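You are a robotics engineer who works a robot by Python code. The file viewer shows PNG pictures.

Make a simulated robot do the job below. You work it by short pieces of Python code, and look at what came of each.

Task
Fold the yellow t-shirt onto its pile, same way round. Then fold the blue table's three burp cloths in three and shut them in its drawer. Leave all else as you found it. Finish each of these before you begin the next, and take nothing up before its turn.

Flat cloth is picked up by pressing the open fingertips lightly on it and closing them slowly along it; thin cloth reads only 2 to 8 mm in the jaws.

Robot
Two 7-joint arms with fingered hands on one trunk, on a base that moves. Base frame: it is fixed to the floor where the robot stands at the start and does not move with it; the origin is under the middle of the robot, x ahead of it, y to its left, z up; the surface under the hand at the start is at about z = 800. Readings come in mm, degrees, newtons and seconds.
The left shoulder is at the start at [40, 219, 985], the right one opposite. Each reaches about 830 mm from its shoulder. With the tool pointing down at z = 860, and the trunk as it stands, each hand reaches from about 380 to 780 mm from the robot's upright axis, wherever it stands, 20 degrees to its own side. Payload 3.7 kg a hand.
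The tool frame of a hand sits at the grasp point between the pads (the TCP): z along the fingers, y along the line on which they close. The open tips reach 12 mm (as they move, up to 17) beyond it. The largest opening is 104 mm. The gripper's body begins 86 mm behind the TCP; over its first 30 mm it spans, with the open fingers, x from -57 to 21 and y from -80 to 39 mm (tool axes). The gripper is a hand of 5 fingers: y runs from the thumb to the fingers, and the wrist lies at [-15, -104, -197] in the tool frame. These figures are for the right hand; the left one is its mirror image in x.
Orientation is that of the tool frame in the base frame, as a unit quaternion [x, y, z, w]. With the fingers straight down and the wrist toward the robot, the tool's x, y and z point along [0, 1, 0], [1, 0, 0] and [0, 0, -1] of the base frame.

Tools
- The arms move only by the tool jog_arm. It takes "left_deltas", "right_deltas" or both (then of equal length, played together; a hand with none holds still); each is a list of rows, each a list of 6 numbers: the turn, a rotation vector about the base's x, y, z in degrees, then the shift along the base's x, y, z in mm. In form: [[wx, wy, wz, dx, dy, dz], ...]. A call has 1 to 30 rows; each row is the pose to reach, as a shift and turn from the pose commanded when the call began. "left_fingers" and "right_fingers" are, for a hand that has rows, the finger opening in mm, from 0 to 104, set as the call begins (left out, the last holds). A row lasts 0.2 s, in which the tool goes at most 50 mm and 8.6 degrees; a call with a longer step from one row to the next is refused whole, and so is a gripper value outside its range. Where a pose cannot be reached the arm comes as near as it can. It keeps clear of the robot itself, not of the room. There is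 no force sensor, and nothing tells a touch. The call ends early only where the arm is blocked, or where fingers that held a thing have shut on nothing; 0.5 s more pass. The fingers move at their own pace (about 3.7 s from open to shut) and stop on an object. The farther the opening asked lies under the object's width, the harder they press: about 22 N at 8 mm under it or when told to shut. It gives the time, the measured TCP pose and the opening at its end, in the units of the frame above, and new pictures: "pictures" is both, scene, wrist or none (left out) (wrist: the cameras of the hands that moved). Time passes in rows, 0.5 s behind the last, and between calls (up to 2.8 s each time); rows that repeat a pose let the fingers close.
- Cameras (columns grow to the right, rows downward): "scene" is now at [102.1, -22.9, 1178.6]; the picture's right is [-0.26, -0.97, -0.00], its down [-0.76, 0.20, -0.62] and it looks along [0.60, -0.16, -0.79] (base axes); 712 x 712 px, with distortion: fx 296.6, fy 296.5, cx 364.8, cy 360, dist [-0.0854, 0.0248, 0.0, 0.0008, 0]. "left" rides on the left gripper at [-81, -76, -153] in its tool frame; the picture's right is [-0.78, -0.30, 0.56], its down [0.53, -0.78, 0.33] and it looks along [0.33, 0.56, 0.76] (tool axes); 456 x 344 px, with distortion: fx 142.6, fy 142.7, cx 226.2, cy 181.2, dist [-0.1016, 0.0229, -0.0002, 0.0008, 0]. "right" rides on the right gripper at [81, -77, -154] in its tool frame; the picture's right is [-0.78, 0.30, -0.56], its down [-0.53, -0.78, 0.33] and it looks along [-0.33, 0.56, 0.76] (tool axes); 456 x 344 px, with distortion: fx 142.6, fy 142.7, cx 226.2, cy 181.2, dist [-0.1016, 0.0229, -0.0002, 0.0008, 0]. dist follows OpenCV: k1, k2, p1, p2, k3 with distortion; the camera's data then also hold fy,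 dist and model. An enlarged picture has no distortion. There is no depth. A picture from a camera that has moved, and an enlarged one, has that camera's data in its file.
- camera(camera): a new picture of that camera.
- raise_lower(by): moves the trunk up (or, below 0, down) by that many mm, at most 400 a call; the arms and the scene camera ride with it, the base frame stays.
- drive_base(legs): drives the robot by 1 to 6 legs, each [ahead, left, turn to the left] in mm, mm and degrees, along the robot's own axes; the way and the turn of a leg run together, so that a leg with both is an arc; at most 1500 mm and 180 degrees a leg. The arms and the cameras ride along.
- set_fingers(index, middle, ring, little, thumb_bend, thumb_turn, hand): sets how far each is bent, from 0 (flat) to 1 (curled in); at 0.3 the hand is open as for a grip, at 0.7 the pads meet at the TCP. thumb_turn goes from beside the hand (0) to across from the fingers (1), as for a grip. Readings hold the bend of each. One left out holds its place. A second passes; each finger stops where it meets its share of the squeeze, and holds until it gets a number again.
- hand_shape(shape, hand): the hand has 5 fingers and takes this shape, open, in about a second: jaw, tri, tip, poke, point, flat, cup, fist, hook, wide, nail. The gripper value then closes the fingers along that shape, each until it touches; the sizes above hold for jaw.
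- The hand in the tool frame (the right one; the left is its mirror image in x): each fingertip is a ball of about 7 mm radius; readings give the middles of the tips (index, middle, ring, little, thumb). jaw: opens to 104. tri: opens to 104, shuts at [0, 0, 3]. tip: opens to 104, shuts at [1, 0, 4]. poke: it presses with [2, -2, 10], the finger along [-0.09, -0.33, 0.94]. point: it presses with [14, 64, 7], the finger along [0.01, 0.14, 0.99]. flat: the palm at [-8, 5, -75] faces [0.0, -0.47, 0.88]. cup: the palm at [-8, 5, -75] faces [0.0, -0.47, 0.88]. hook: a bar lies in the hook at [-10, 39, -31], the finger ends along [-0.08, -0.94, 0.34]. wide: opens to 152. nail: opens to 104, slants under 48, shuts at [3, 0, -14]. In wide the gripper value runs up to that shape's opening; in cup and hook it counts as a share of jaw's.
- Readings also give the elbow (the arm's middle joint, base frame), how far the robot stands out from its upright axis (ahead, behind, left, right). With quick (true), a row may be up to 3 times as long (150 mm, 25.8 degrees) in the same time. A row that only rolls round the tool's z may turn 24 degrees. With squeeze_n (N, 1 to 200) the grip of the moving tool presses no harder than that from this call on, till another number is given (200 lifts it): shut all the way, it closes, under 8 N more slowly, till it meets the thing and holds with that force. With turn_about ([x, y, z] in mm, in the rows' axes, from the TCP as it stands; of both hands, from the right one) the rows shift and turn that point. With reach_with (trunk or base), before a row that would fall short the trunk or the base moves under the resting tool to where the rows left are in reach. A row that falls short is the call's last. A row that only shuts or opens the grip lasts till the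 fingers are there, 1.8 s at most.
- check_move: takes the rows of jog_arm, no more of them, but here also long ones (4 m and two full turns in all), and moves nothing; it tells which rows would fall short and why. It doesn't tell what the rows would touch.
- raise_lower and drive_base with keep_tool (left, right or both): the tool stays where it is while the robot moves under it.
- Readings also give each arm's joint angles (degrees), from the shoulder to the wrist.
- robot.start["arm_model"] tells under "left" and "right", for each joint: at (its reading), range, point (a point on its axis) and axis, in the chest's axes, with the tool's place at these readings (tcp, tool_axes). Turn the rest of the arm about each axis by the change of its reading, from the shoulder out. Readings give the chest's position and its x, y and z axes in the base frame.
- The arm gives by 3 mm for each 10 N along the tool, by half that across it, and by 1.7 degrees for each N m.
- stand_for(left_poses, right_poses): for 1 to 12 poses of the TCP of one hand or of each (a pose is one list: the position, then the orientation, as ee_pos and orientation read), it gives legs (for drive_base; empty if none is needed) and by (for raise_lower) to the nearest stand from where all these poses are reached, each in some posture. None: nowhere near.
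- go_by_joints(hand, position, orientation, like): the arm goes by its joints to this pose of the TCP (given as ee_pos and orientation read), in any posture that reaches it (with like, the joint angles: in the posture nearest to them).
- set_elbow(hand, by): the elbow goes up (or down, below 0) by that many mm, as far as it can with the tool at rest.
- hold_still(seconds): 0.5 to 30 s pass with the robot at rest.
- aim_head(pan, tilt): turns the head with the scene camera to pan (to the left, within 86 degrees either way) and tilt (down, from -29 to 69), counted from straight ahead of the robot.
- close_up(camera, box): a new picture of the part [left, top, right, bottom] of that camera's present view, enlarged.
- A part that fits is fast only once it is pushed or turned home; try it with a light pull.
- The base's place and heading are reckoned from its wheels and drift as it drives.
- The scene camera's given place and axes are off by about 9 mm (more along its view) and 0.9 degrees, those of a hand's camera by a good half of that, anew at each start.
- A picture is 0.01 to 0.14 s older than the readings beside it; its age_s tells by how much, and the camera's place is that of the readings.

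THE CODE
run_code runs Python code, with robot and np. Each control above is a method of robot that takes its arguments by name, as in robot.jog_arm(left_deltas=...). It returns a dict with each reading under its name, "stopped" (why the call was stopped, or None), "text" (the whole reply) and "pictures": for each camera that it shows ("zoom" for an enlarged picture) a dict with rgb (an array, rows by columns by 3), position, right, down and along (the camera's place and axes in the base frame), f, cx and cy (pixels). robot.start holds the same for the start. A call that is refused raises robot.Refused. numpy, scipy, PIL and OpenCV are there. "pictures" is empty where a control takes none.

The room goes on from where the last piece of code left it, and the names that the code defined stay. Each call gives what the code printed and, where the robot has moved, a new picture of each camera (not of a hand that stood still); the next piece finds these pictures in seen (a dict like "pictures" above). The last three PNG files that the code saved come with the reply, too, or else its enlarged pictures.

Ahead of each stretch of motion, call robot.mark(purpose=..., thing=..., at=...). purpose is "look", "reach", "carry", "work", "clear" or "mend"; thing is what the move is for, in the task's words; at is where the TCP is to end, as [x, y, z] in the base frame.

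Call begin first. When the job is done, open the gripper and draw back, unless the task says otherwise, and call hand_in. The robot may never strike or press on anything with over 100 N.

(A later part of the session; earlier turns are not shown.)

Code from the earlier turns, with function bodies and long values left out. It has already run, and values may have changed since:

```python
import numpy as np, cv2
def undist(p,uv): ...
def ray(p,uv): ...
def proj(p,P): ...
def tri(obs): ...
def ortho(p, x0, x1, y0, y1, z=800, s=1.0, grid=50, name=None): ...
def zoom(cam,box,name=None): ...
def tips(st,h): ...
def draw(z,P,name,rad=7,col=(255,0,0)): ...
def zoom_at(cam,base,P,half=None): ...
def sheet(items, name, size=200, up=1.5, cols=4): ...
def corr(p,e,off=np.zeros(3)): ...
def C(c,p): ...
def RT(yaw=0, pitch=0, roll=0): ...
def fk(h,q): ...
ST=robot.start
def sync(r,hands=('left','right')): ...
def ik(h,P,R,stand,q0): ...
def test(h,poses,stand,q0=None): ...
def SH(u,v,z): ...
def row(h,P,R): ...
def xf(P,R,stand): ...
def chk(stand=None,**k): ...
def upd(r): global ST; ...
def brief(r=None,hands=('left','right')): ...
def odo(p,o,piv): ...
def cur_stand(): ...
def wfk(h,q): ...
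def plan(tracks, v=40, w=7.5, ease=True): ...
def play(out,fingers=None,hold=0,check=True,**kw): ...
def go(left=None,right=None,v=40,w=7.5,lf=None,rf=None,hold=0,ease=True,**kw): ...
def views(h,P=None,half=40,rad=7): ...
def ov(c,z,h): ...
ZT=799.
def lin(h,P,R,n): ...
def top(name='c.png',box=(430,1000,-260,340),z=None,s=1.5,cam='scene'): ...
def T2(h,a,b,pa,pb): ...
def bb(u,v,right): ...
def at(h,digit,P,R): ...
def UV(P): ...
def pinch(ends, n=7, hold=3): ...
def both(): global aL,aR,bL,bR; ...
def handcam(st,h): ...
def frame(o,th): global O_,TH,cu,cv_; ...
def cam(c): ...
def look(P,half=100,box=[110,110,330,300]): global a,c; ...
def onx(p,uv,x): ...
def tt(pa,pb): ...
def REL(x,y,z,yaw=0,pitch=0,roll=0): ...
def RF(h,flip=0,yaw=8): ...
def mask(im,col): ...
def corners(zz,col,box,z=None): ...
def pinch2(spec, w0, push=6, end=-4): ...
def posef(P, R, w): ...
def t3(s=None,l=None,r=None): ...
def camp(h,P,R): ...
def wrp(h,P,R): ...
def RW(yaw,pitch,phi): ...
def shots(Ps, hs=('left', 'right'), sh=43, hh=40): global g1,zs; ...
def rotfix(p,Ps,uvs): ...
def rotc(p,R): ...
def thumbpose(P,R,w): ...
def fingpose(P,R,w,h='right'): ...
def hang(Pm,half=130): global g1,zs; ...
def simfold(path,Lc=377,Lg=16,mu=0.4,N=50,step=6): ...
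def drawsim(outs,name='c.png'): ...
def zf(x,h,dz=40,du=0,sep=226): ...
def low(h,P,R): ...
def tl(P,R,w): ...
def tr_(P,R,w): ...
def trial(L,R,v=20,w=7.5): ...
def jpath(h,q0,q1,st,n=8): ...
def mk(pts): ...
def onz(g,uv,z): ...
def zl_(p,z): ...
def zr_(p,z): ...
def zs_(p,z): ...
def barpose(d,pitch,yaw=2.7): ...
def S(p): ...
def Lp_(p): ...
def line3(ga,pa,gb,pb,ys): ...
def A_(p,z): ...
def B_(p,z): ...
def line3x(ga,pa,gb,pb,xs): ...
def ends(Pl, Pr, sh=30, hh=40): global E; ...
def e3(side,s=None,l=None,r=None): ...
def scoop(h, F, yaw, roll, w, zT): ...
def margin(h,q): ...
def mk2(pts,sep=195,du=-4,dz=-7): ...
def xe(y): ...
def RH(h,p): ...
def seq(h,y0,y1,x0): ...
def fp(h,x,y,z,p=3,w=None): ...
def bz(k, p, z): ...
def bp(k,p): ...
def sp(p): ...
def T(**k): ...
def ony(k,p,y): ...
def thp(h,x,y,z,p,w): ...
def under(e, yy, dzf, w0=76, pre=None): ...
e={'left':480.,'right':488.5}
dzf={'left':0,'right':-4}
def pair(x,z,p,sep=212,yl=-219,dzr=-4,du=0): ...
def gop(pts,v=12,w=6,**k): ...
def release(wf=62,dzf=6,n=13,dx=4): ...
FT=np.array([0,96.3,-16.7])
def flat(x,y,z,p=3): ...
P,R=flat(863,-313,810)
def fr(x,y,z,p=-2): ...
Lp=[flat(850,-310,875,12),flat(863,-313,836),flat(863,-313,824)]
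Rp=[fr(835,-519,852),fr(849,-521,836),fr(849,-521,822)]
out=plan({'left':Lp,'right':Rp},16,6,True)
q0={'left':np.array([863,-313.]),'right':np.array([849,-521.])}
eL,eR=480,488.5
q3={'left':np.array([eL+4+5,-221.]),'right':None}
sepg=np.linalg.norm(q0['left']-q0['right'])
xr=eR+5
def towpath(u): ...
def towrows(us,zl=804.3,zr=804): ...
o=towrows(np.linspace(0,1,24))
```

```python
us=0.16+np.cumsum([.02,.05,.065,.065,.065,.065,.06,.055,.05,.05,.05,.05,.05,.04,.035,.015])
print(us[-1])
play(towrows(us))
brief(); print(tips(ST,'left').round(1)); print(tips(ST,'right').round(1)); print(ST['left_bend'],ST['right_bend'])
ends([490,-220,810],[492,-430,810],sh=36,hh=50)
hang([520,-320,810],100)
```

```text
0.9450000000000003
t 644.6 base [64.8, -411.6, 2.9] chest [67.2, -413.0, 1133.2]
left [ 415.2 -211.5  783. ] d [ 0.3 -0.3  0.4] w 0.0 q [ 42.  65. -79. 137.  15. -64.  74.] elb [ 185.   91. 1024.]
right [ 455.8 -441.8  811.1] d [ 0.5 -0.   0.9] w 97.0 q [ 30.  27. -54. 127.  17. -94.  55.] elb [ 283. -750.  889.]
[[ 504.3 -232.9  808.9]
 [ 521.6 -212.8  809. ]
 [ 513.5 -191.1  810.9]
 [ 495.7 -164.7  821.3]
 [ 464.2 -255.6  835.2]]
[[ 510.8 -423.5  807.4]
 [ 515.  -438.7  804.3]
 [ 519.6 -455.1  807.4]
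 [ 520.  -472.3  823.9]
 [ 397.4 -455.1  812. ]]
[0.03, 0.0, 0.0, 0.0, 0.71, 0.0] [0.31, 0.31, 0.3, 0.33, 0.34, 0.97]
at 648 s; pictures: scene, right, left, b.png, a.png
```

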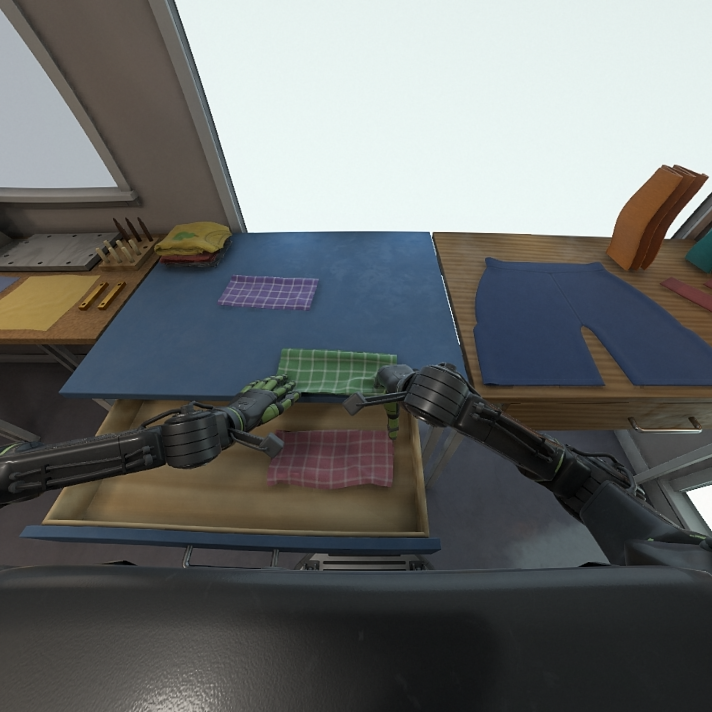

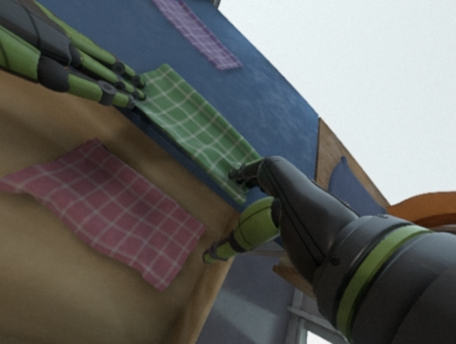

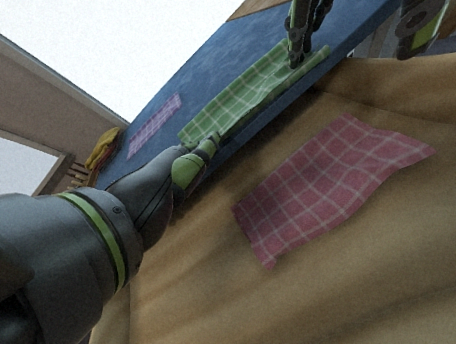

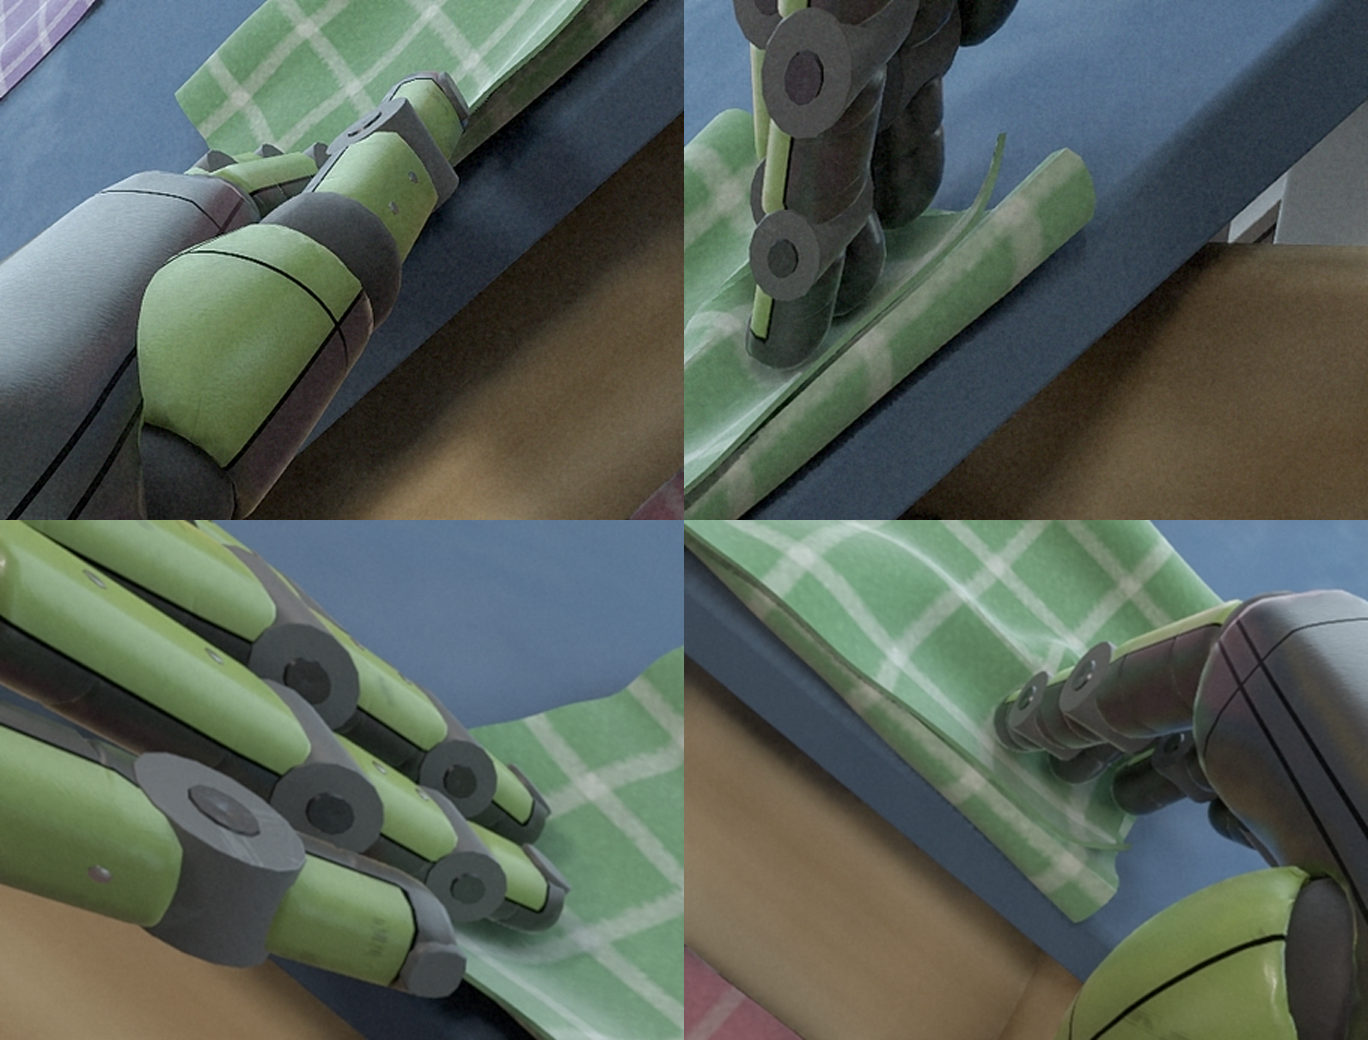

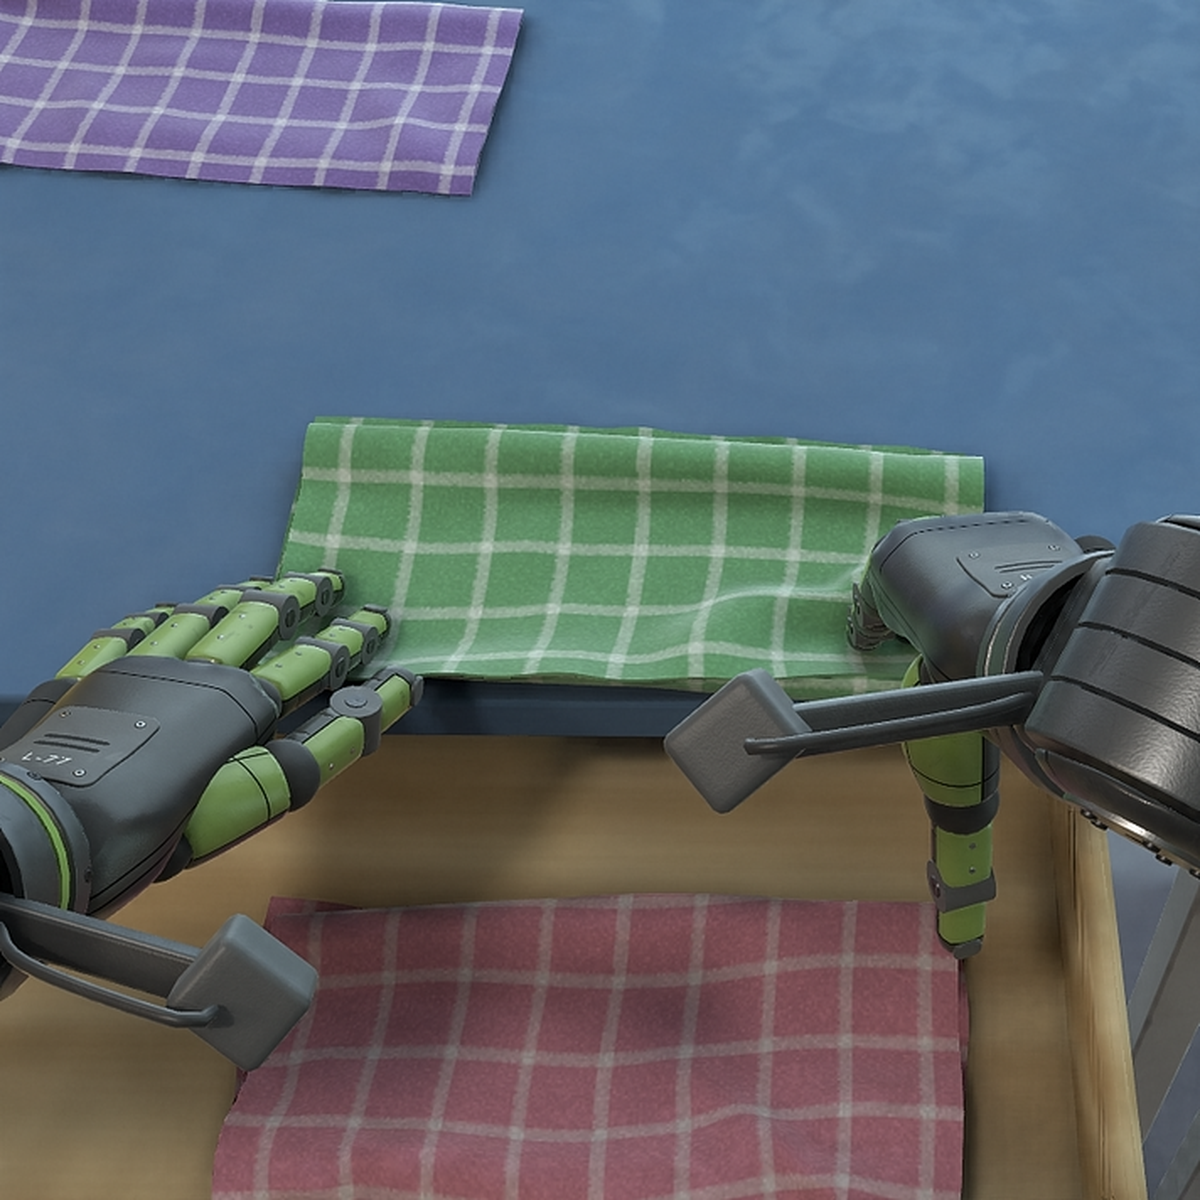

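```python
for p,z in [((450,682),8),((700,690),6),((850,697),6),((383,625),11),((865,632),10),((316,418),3),((983,458),8)]: print(p,np.round(zs_(p,ZT+z),1))
a=towpath(us[-1]); dl,dr=-33,-24
ss=(.12,.4,.7,.92,1)
out={'left':[flat(a['left'][0]+dl*s,a['left'][1],804) for s in ss],'right':[fr(a['right'][0]+dr*s,a['right'][1],804) for s in ss]}
xl,xr=a['left'][0]+dl,a['right'][0]+dr
out['left']+=[flat(xl+dx,a['left'][1],z,p) for dx,z,p in ((0,814,4),(3,830,7),(9,846,12),(16,858,18),(20,864,24),(22,866,28))]
out['right']+=[fr(xr+dx,a['right'][1],z,p) for dx,z,p in ((0,814,0),(1,824,5),(3,830,12),(5,833,19),(7,834,25),(8,834,28))]
P,R=out['left'][-1]; print('jaw tips then',(P+R.apply([[0,59,4],[0,-60,2]])).round(0))
play(out)
brief(); print(tips(ST,'left').round(1)); print(tips(ST,'right').round(1))
ends([465,-220,800],[472,-430,800],sh=36,hh=50)
hang([500,-320,800],100)
```

```text
(450, 682) [ 483.4 -268.7  807. ]
(700, 690) [ 486.1 -357.5  805. ]
(850, 697) [ 486.1 -410.9  805. ]
(383, 625) [ 504.3 -240.9  810. ]
(865, 632) [ 511.3 -415.3  809. ]
(316, 418) [ 607.6 -190.9  802. ]
(983, 458) [ 596.8 -459.1  807. ]
jaw tips then [[ 475. -220.  830.]
 [ 370. -207.  776.]]
left hand would fall short: row 8 (row 8: joint 4 at its end (1 is at the shoulder); short by 12.0 mm and 5.0 degrees; another posture of the arm reaches the last pose; with reach_with the robot looks for a place from which the rows are in reach)
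left fingertips at the last pose, as now bent (base frame): [[493.0, -233.0, 866.0], [508.0, -212.0, 871.0], [501.0, -190.0, 871.0], [481.0, -164.0, 870.0], [444.0, -254.0, 875.0]]
right fingertips at the last pose, as now bent (base frame): [[494.0, -423.0, 834.0], [500.0, -439.0, 833.0], [503.0, -456.0, 835.0], [496.0, -475.0, 848.0], [394.0, -453.0, 780.0]]
Traceback (most recent call last):
  File "code300", line 9, in <module>
    play(out)
    ~~~~^^^^^
  File "code16", line 33, in play
    if 'every row is in reach' not in c['text']: print(c['text']); raise RuntimeError('out of reach')
                                                                   ^^^^^^^^^^^^^^^^^^^^^^^^^^^^^^^^^^
RuntimeError: out of reach
at 650 s; pictures: scene
```

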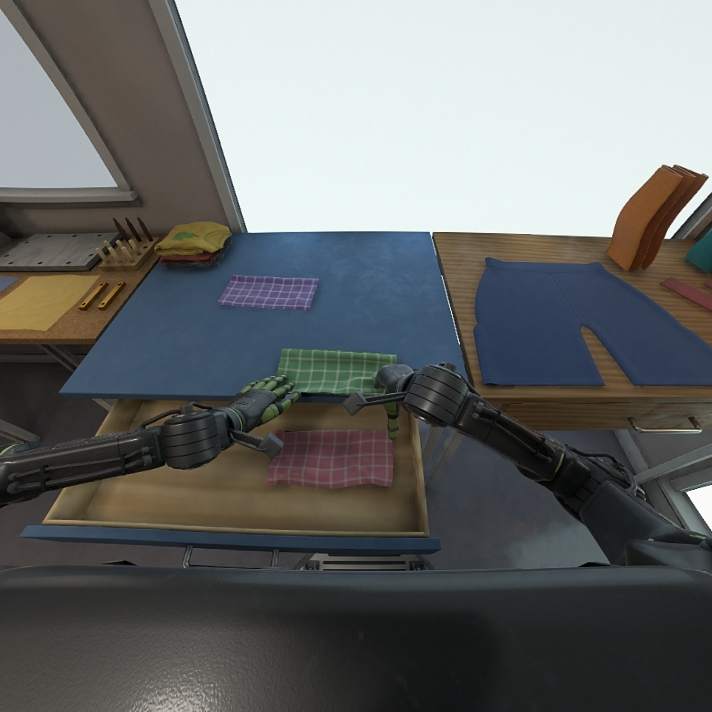

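```python
out={'left':[flat(a['left'][0]+dl*s,a['left'][1],804) for s in ss],'right':[fr(a['right'][0]+dr*s,a['right'][1],804) for s in ss]}
out['left']+=[flat(xl+dx,a['left'][1]-2*k/6,z,p) for k,(dx,z,p) in enumerate(((0,813,4),(8,827,9),(22,845,15),(37,865,21),(51,885,26),(62,900,29),(66,906,30)))]
out['right']+=[fr(xr+dx,a['right'][1],z,p) for dx,z,p in ((0,814,0),(1,824,5),(3,830,11),(5,833,17),(7,834,23),(8,834,28),(8,834,30))]
P,R=out['left'][-1]; print(P,'jaw tips then',(P+R.apply([[0,59,4],[0,-60,2]])).round(0))
play({h:L[:5] for h,L in out.items()}) if False else None
play(out)
robot.mark(purpose='reach',thing='green burp cloth',at=[478,-221,822])
r=upd(robot.hand_shape(shape='jaw',hand='left'))
brief(); print(tips(ST,'left').round(1)); print(tips(ST,'right').round(1))
ends([465,-220,800],[472,-430,800],sh=36,hh=50)
hang([500,-320,800],100)
```

```text
[ 468.  -215.6  843.4] jaw tips then [[ 521. -222.  869.]
 [ 417. -210.  812.]]
t 657.1 base [64.8, -411.6, 2.9] chest [66.9, -413.0, 1133.4]
left [ 468.6 -216.1  842.2] d [ 0.6 -0.5 -1.2] w 97.2 q [ 36.  67. -76. 138. -19. -58.  89.] elb [ 167.   95. 1020.]
right [ 446.1 -440.9  807.4] d [ 1.3 -0.4 -0.7] w 97.9 q [ 15.  36. -66. 133. -31. -70.  70.] elb [ 203. -797.  877.]
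[[ 520.3 -229.3  870.3]
 [ 524.  -212.5  868.1]
 [ 529.1 -195.   875.5]
 [ 515.2 -176.3  886.3]
 [ 423.  -218.6  812.8]]
[[ 494.7 -424.2  834.4]
 [ 500.4 -439.   832.1]
 [ 503.3 -455.8  835.1]
 [ 496.6 -474.1  848.1]
 [ 395.8 -452.2  776.9]]
at 661 s; pictures: scene, right, left, b.png, a.png
```

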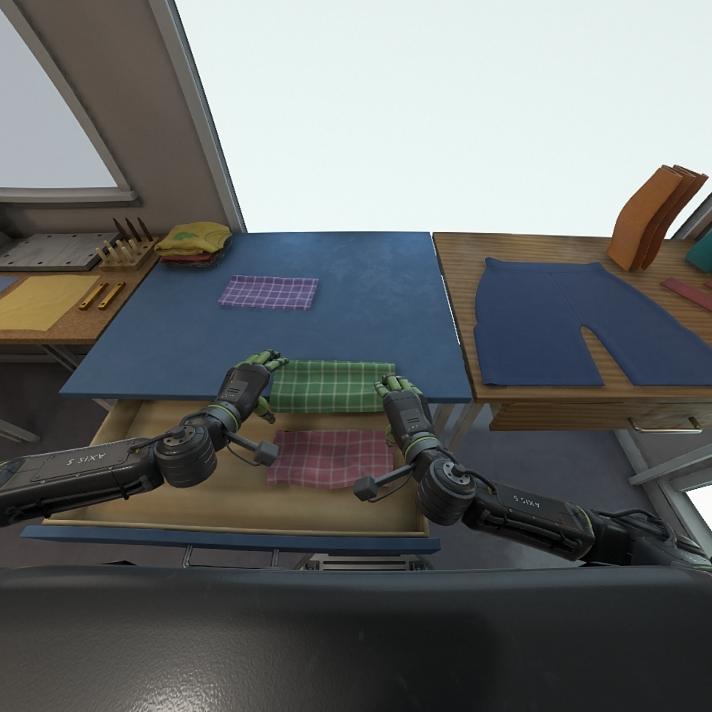

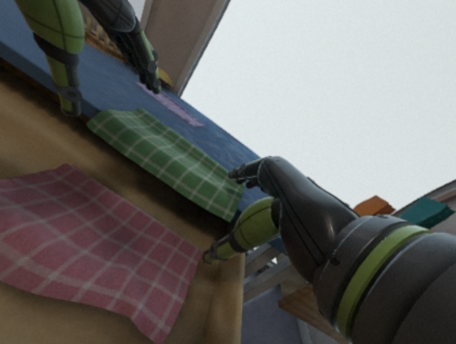

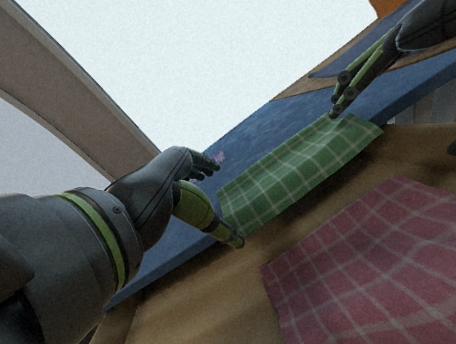

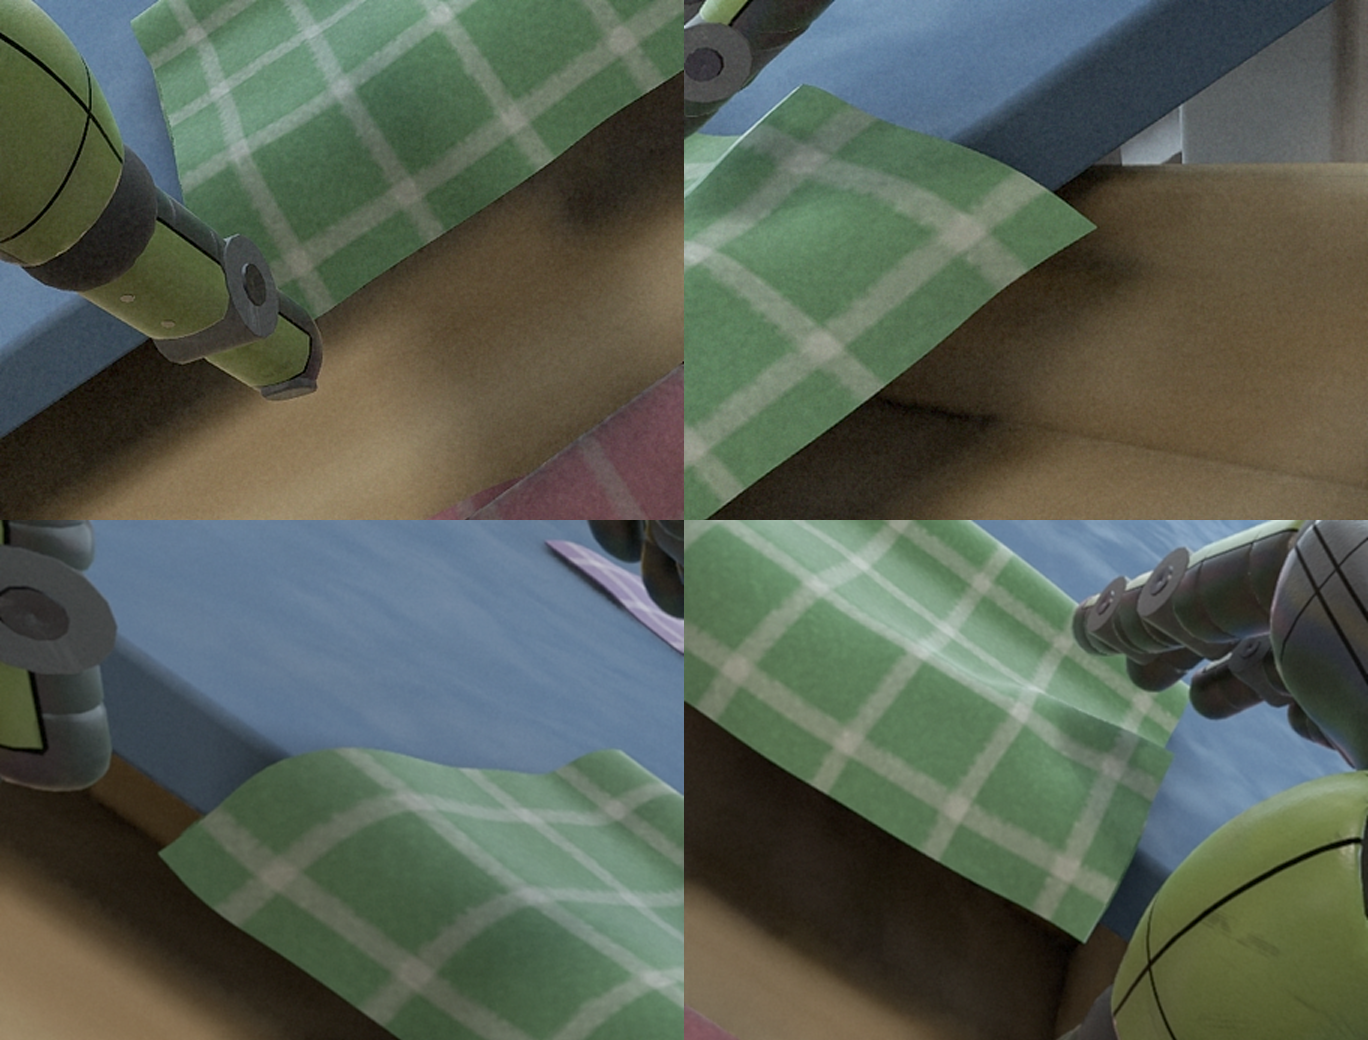

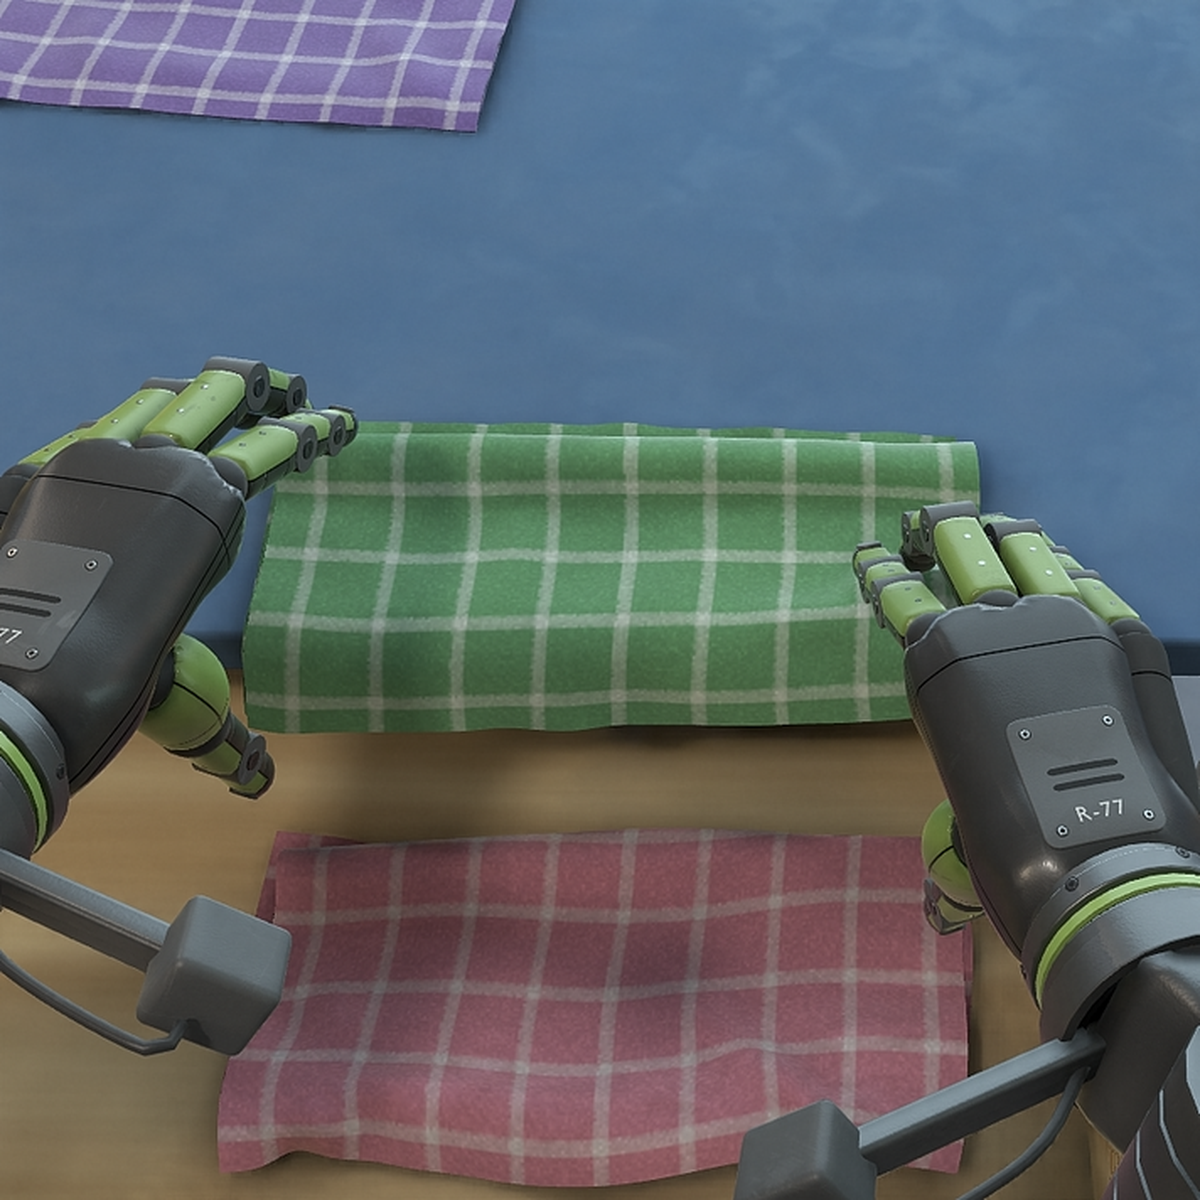

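```python
print('L s1c1',tri(TT(ll=(298,262),rl=(277,877),s=(292,700))))
print('L s1c2',tri(TT(ll=(405,192),rl=(412,977),s=(376,698))))
print('L hem c2',tri(TT(ll=(433,237),rl=(370,1015),s=(376,731))))
print('L s2c1',tri(TT(ll=(238,150),rl=(403,805),s=(296,620))))
print('L thumb',tri(TT(ll=(282,355),rl=(55,740),s=(252,775))),tips(ST,'left')[4])
print('R s1c8',tri(TT(lr=(822,348),rr=(957,807),s=(862,690))))
print('R hem c8',tri(TT(lr=(875,398),rr=(937,852),s=(862,721))))
print('R corner',tri(TT(lr=(1096,228),rr=(1086,942))))
print('R s2c8',tri(TT(lr=(698,255),rr=(1027,700),s=(858,607))))
for p,z in [((244,660),-5),((978,443),8),((272,500),8)]: print(np.round(zs_(p,ZT+z)))
```

```text
L s1c1 (array([ 468.2, -206.7,  775.4]), [4.1, 2.3, 3.2])
L s1c2 (array([ 471. , -237.1,  773.7]), [3.8, 2.1, 2.6])
L hem c2 (array([ 463. , -237.1,  764.9]), [3.8, 2.2, 3.4])
L s2c1 (array([ 489.5, -207.8,  795.7]), [5.2, 3.4, 2.8])
L thumb (array([ 427.6, -208.1,  798.5]), [2.9, 3.5, 4.2]) [ 423.  -218.6  812.8]
R s1c8 (array([ 478.1, -415.8,  782.2]), [2.6, 2.7, 2.3])
R hem c8 (array([ 471.2, -417.1,  772.3]), [2.3, 3.9, 3.0])
R corner (array([ 478.6, -463.8,  772.9]), [0.6, 0.6])
R s2c8 (array([ 498.6, -413.7,  804.1]), [1.4, 3.3, 2.3])
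[ 470. -193.  794.]
[ 572. -455.  807.]
[ 531. -191.  807.]
at 661 s; pictures: none, as the robot has not moved
```

```python
yy={'left':-220,'right':-432}
def pass_under(e,yy,zlow=741,xin=1,first=None):
    pts=[(-55,762,44),(-42,zlow+4,48),(-22,zlow,49),(xin,zlow,49)]
    return {h:[thp(h,e[h]+x,yy[h],z,p,100) for x,z,p in pts] for h in e}
def lift_arc(e,yy,pts,w0,w1,dz=None):
    n=len(pts)
    return {h:[thp(h,e[h]+x,yy[h],z+(dz[h]*k/(n-1) if dz else 0),p,max(w1,w0-5.2*(k+0.7))) for k,(x,z,p) in enumerate(pts)] for h in e}
A=pass_under(e,yy)
go(left=A['left'],right=A['right'],v=14,w=6,lf=100,rf=100)
B=lift_arc(e,yy,[(-2,745,49.5),(-7,751,50),(-12,757,50.5),(-16,763,51),(-19,769,51.5),(-21,775,52)],100,70)
play(B,{'left':70,'right':70})
brief(); print(tips(ST,'left').round(1)); print(tips(ST,'right').round(1))
ends([458,-215,790],[467,-425,790],sh=40,hh=55)
```

```text
t 666.6 base [64.8, -411.6, 2.9] chest [66.7, -413.0, 1133.0]
left [ 483.4 -223.1  808.6] d [ 0.4 -0.4 -1. ] w 71.6 q [ 21.  59. -77. 121. -68. -56. 117.] elb [149.  73. 969.]
right [ 492.7 -427.5  808. ] d [ 1.6 -0.7 -1.6] w 69.3 q [ 12.  33. -67. 117. -65. -56.  92.] elb [ 192. -786.  866.]
[[ 511.4 -233.   838.7]
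 [ 514.2 -216.4  838.1]
 [ 514.7 -198.4  839.9]
 [ 508.4 -181.9  848.6]
 [ 458.8 -219.8  772.3]]
[[ 519.2 -415.5  838.6]
 [ 525.5 -430.1  838. ]
 [ 525.8 -448.8  839.6]
 [ 521.3 -465.   847. ]
 [ 469.5 -433.1  772.5]]
at 667 s; pictures: scene, right, left, a.png, b.png
```

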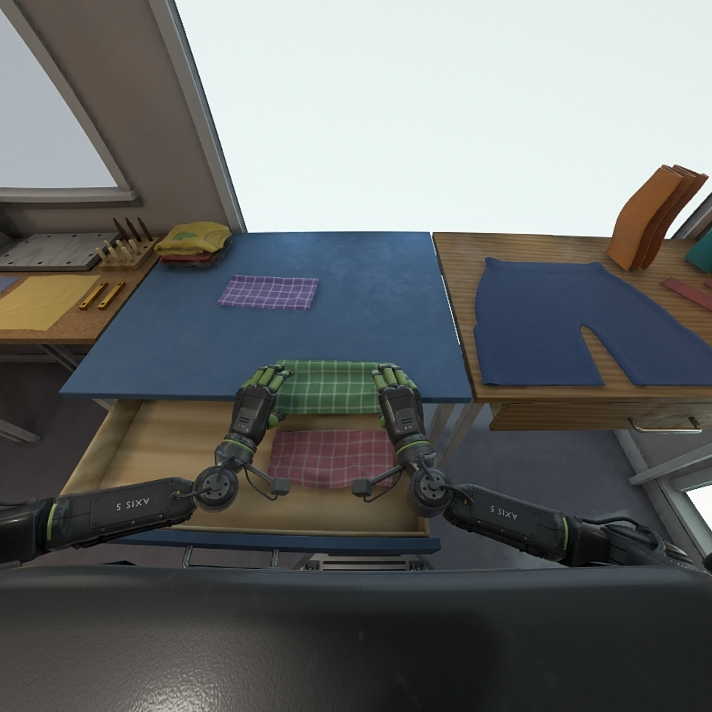

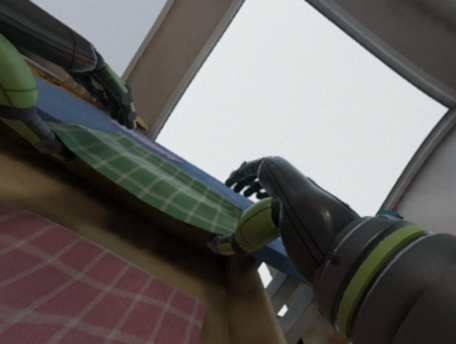

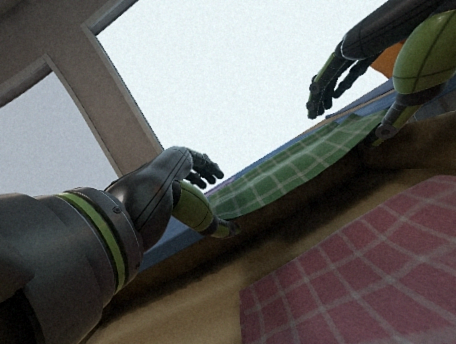

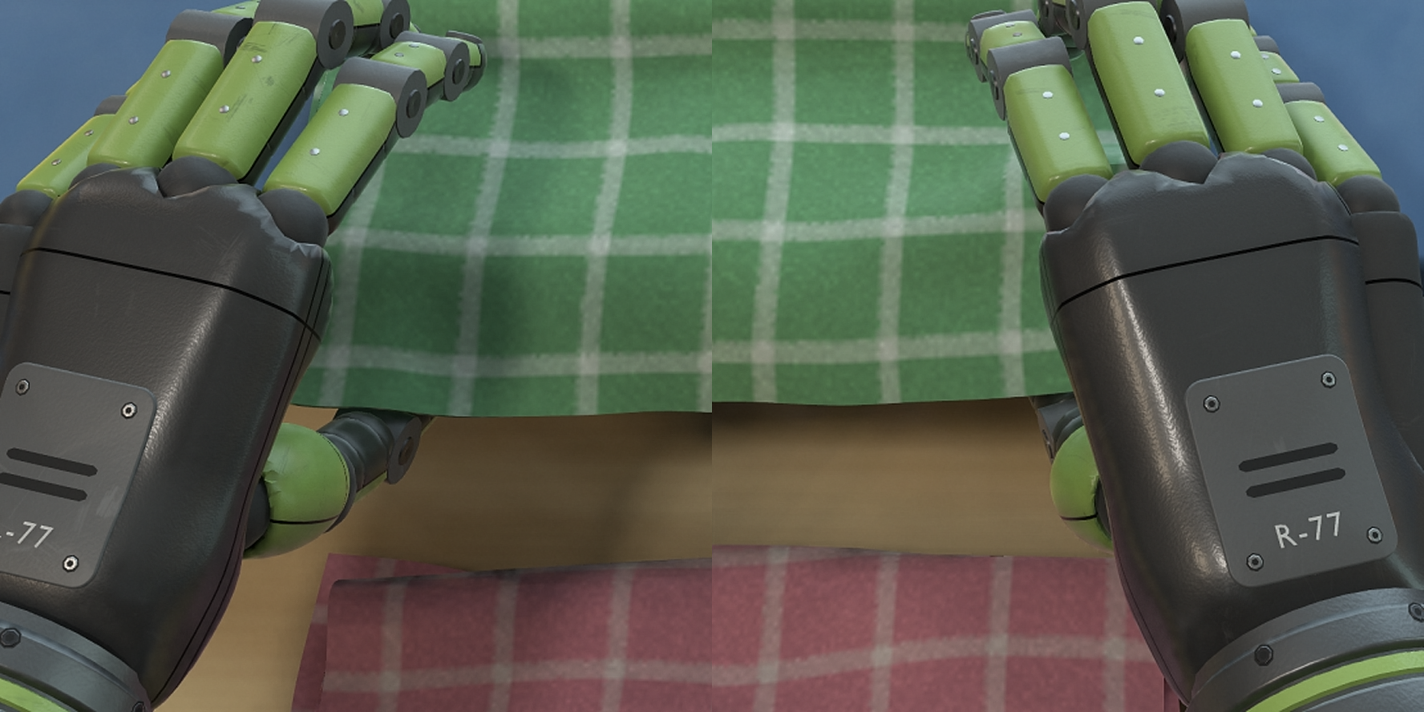

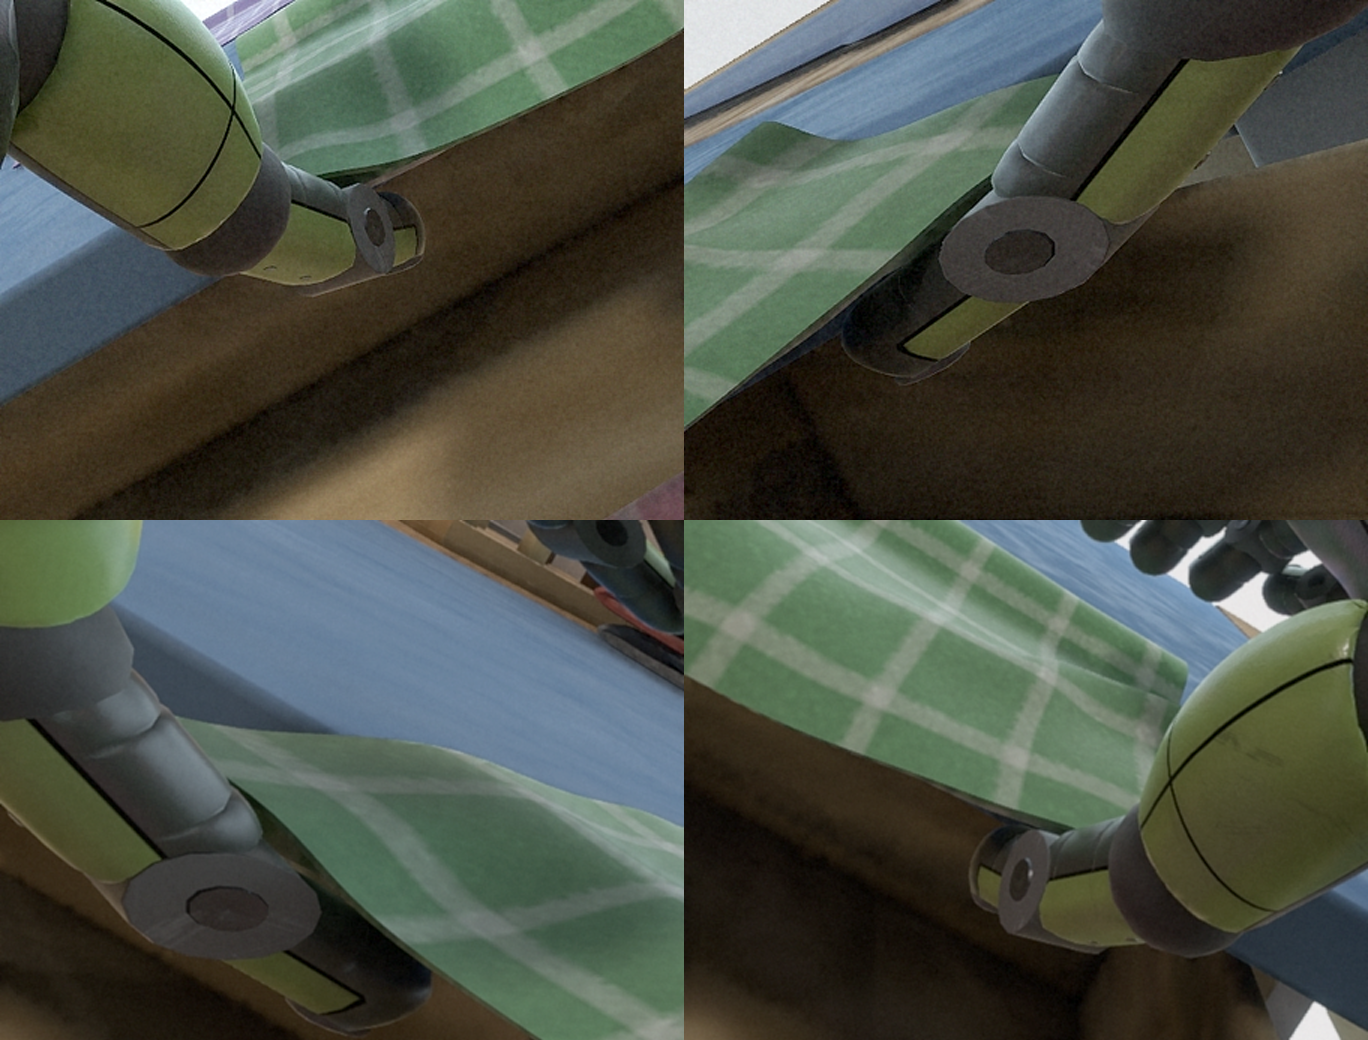

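```python
B=lift_arc(e,yy,[(-21,780,52),(-20,787,52),(-19,794,52),(-17,801,52),(-15,807,52),(-12,810,52),(-9,812,52),(-7,812,52)],70,32,dzf)
play(B,{'left':32,'right':32})
brief(); print(tips(ST,'left').round(1)); print(tips(ST,'right').round(1))
ends([462,-215,816],[470,-425,813],sh=40,hh=45)
```

```text
t 668.7 base [64.8, -411.6, 2.9] chest [66.8, -413.0, 1133.3]
left [ 486.2 -221.7  831. ] d [ 0.9 -0.4 -0.5] w 30.4 q [ 24.  61. -78. 125. -64. -57. 115.] elb [152.  80. 981.]
right [ 495.  -429.8  826.8] d [ 1.4 -0.4 -0.7] w 31.9 q [ 13.  34. -66. 120. -62. -56.  89.] elb [ 195. -789.  869.]
[[ 502.  -230.8  846.1]
 [ 504.8 -213.1  846.2]
 [ 507.  -195.6  847.7]
 [ 501.1 -179.7  856.5]
 [ 473.2 -220.7  809.8]]
[[ 510.  -418.9  843. ]
 [ 514.8 -436.1  842.3]
 [ 517.5 -452.8  844.3]
 [ 512.7 -469.7  851.4]
 [ 482.6 -432.4  806. ]]
at 669 s; pictures: scene, right, left, a.png, b.png
```

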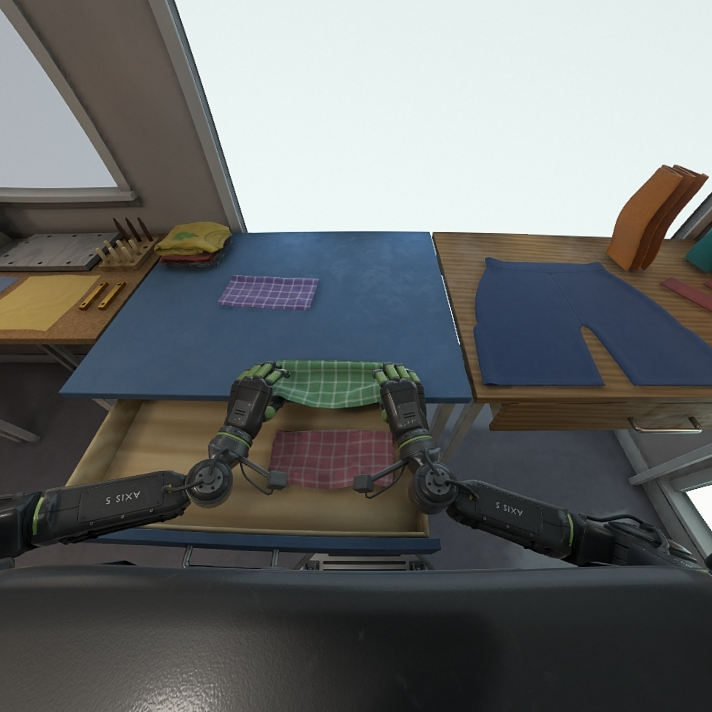

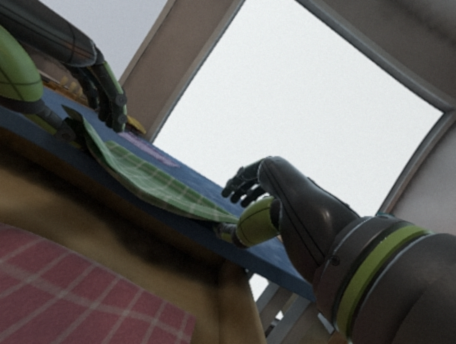

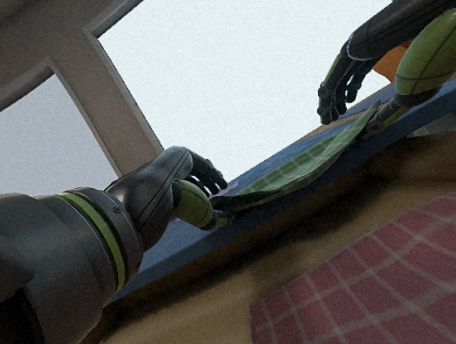

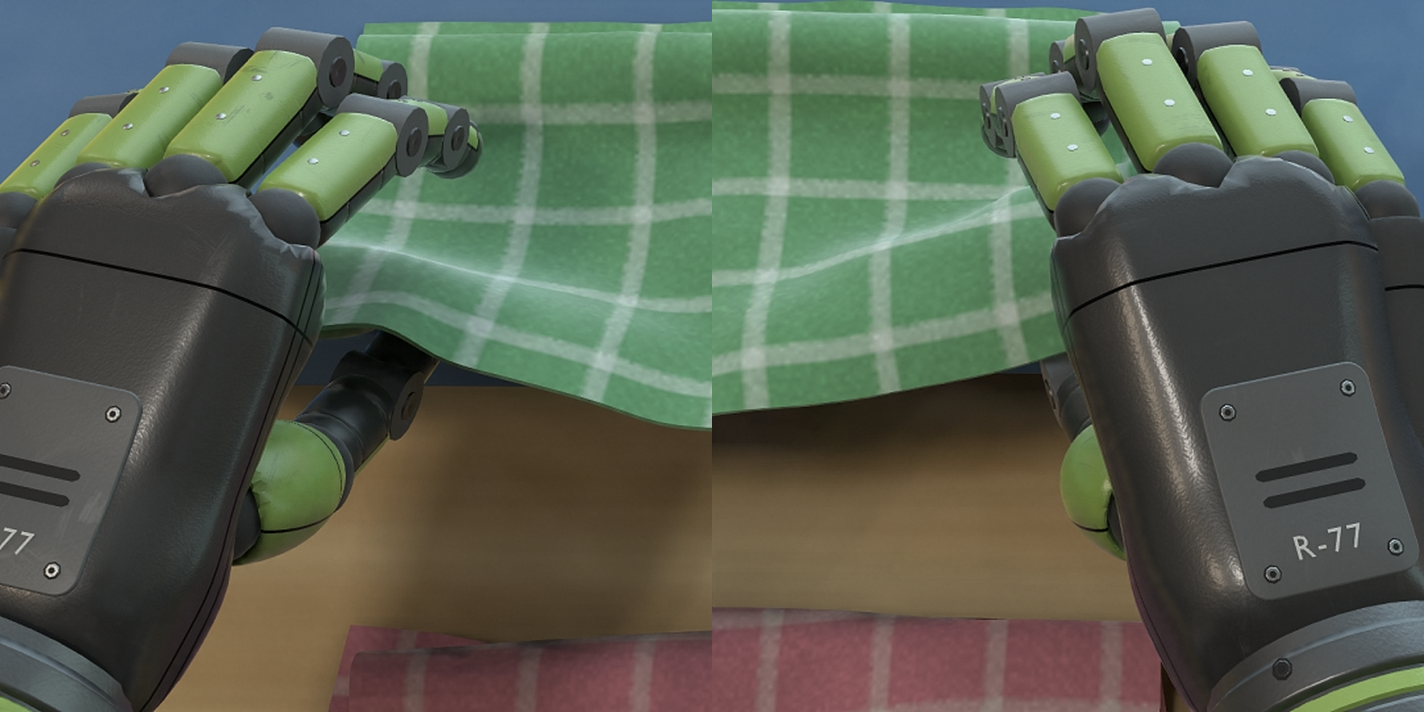

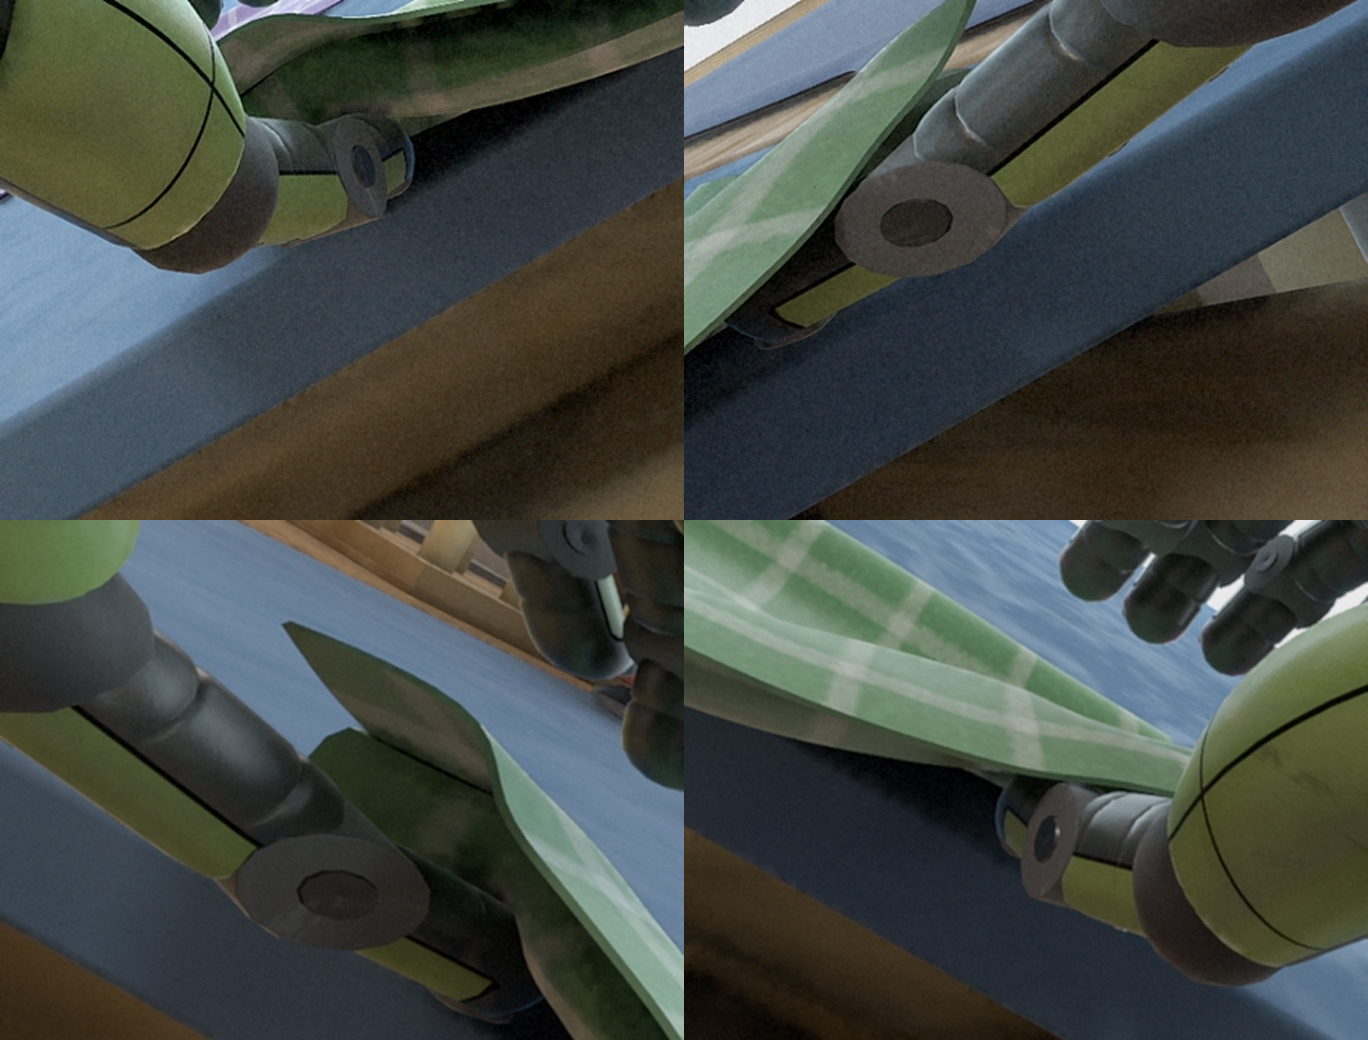

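```python
ends([466,-222,818],[476,-428,814],sh=22,hh=26)
```

```text
at 669 s; pictures: a.png, b.png
```

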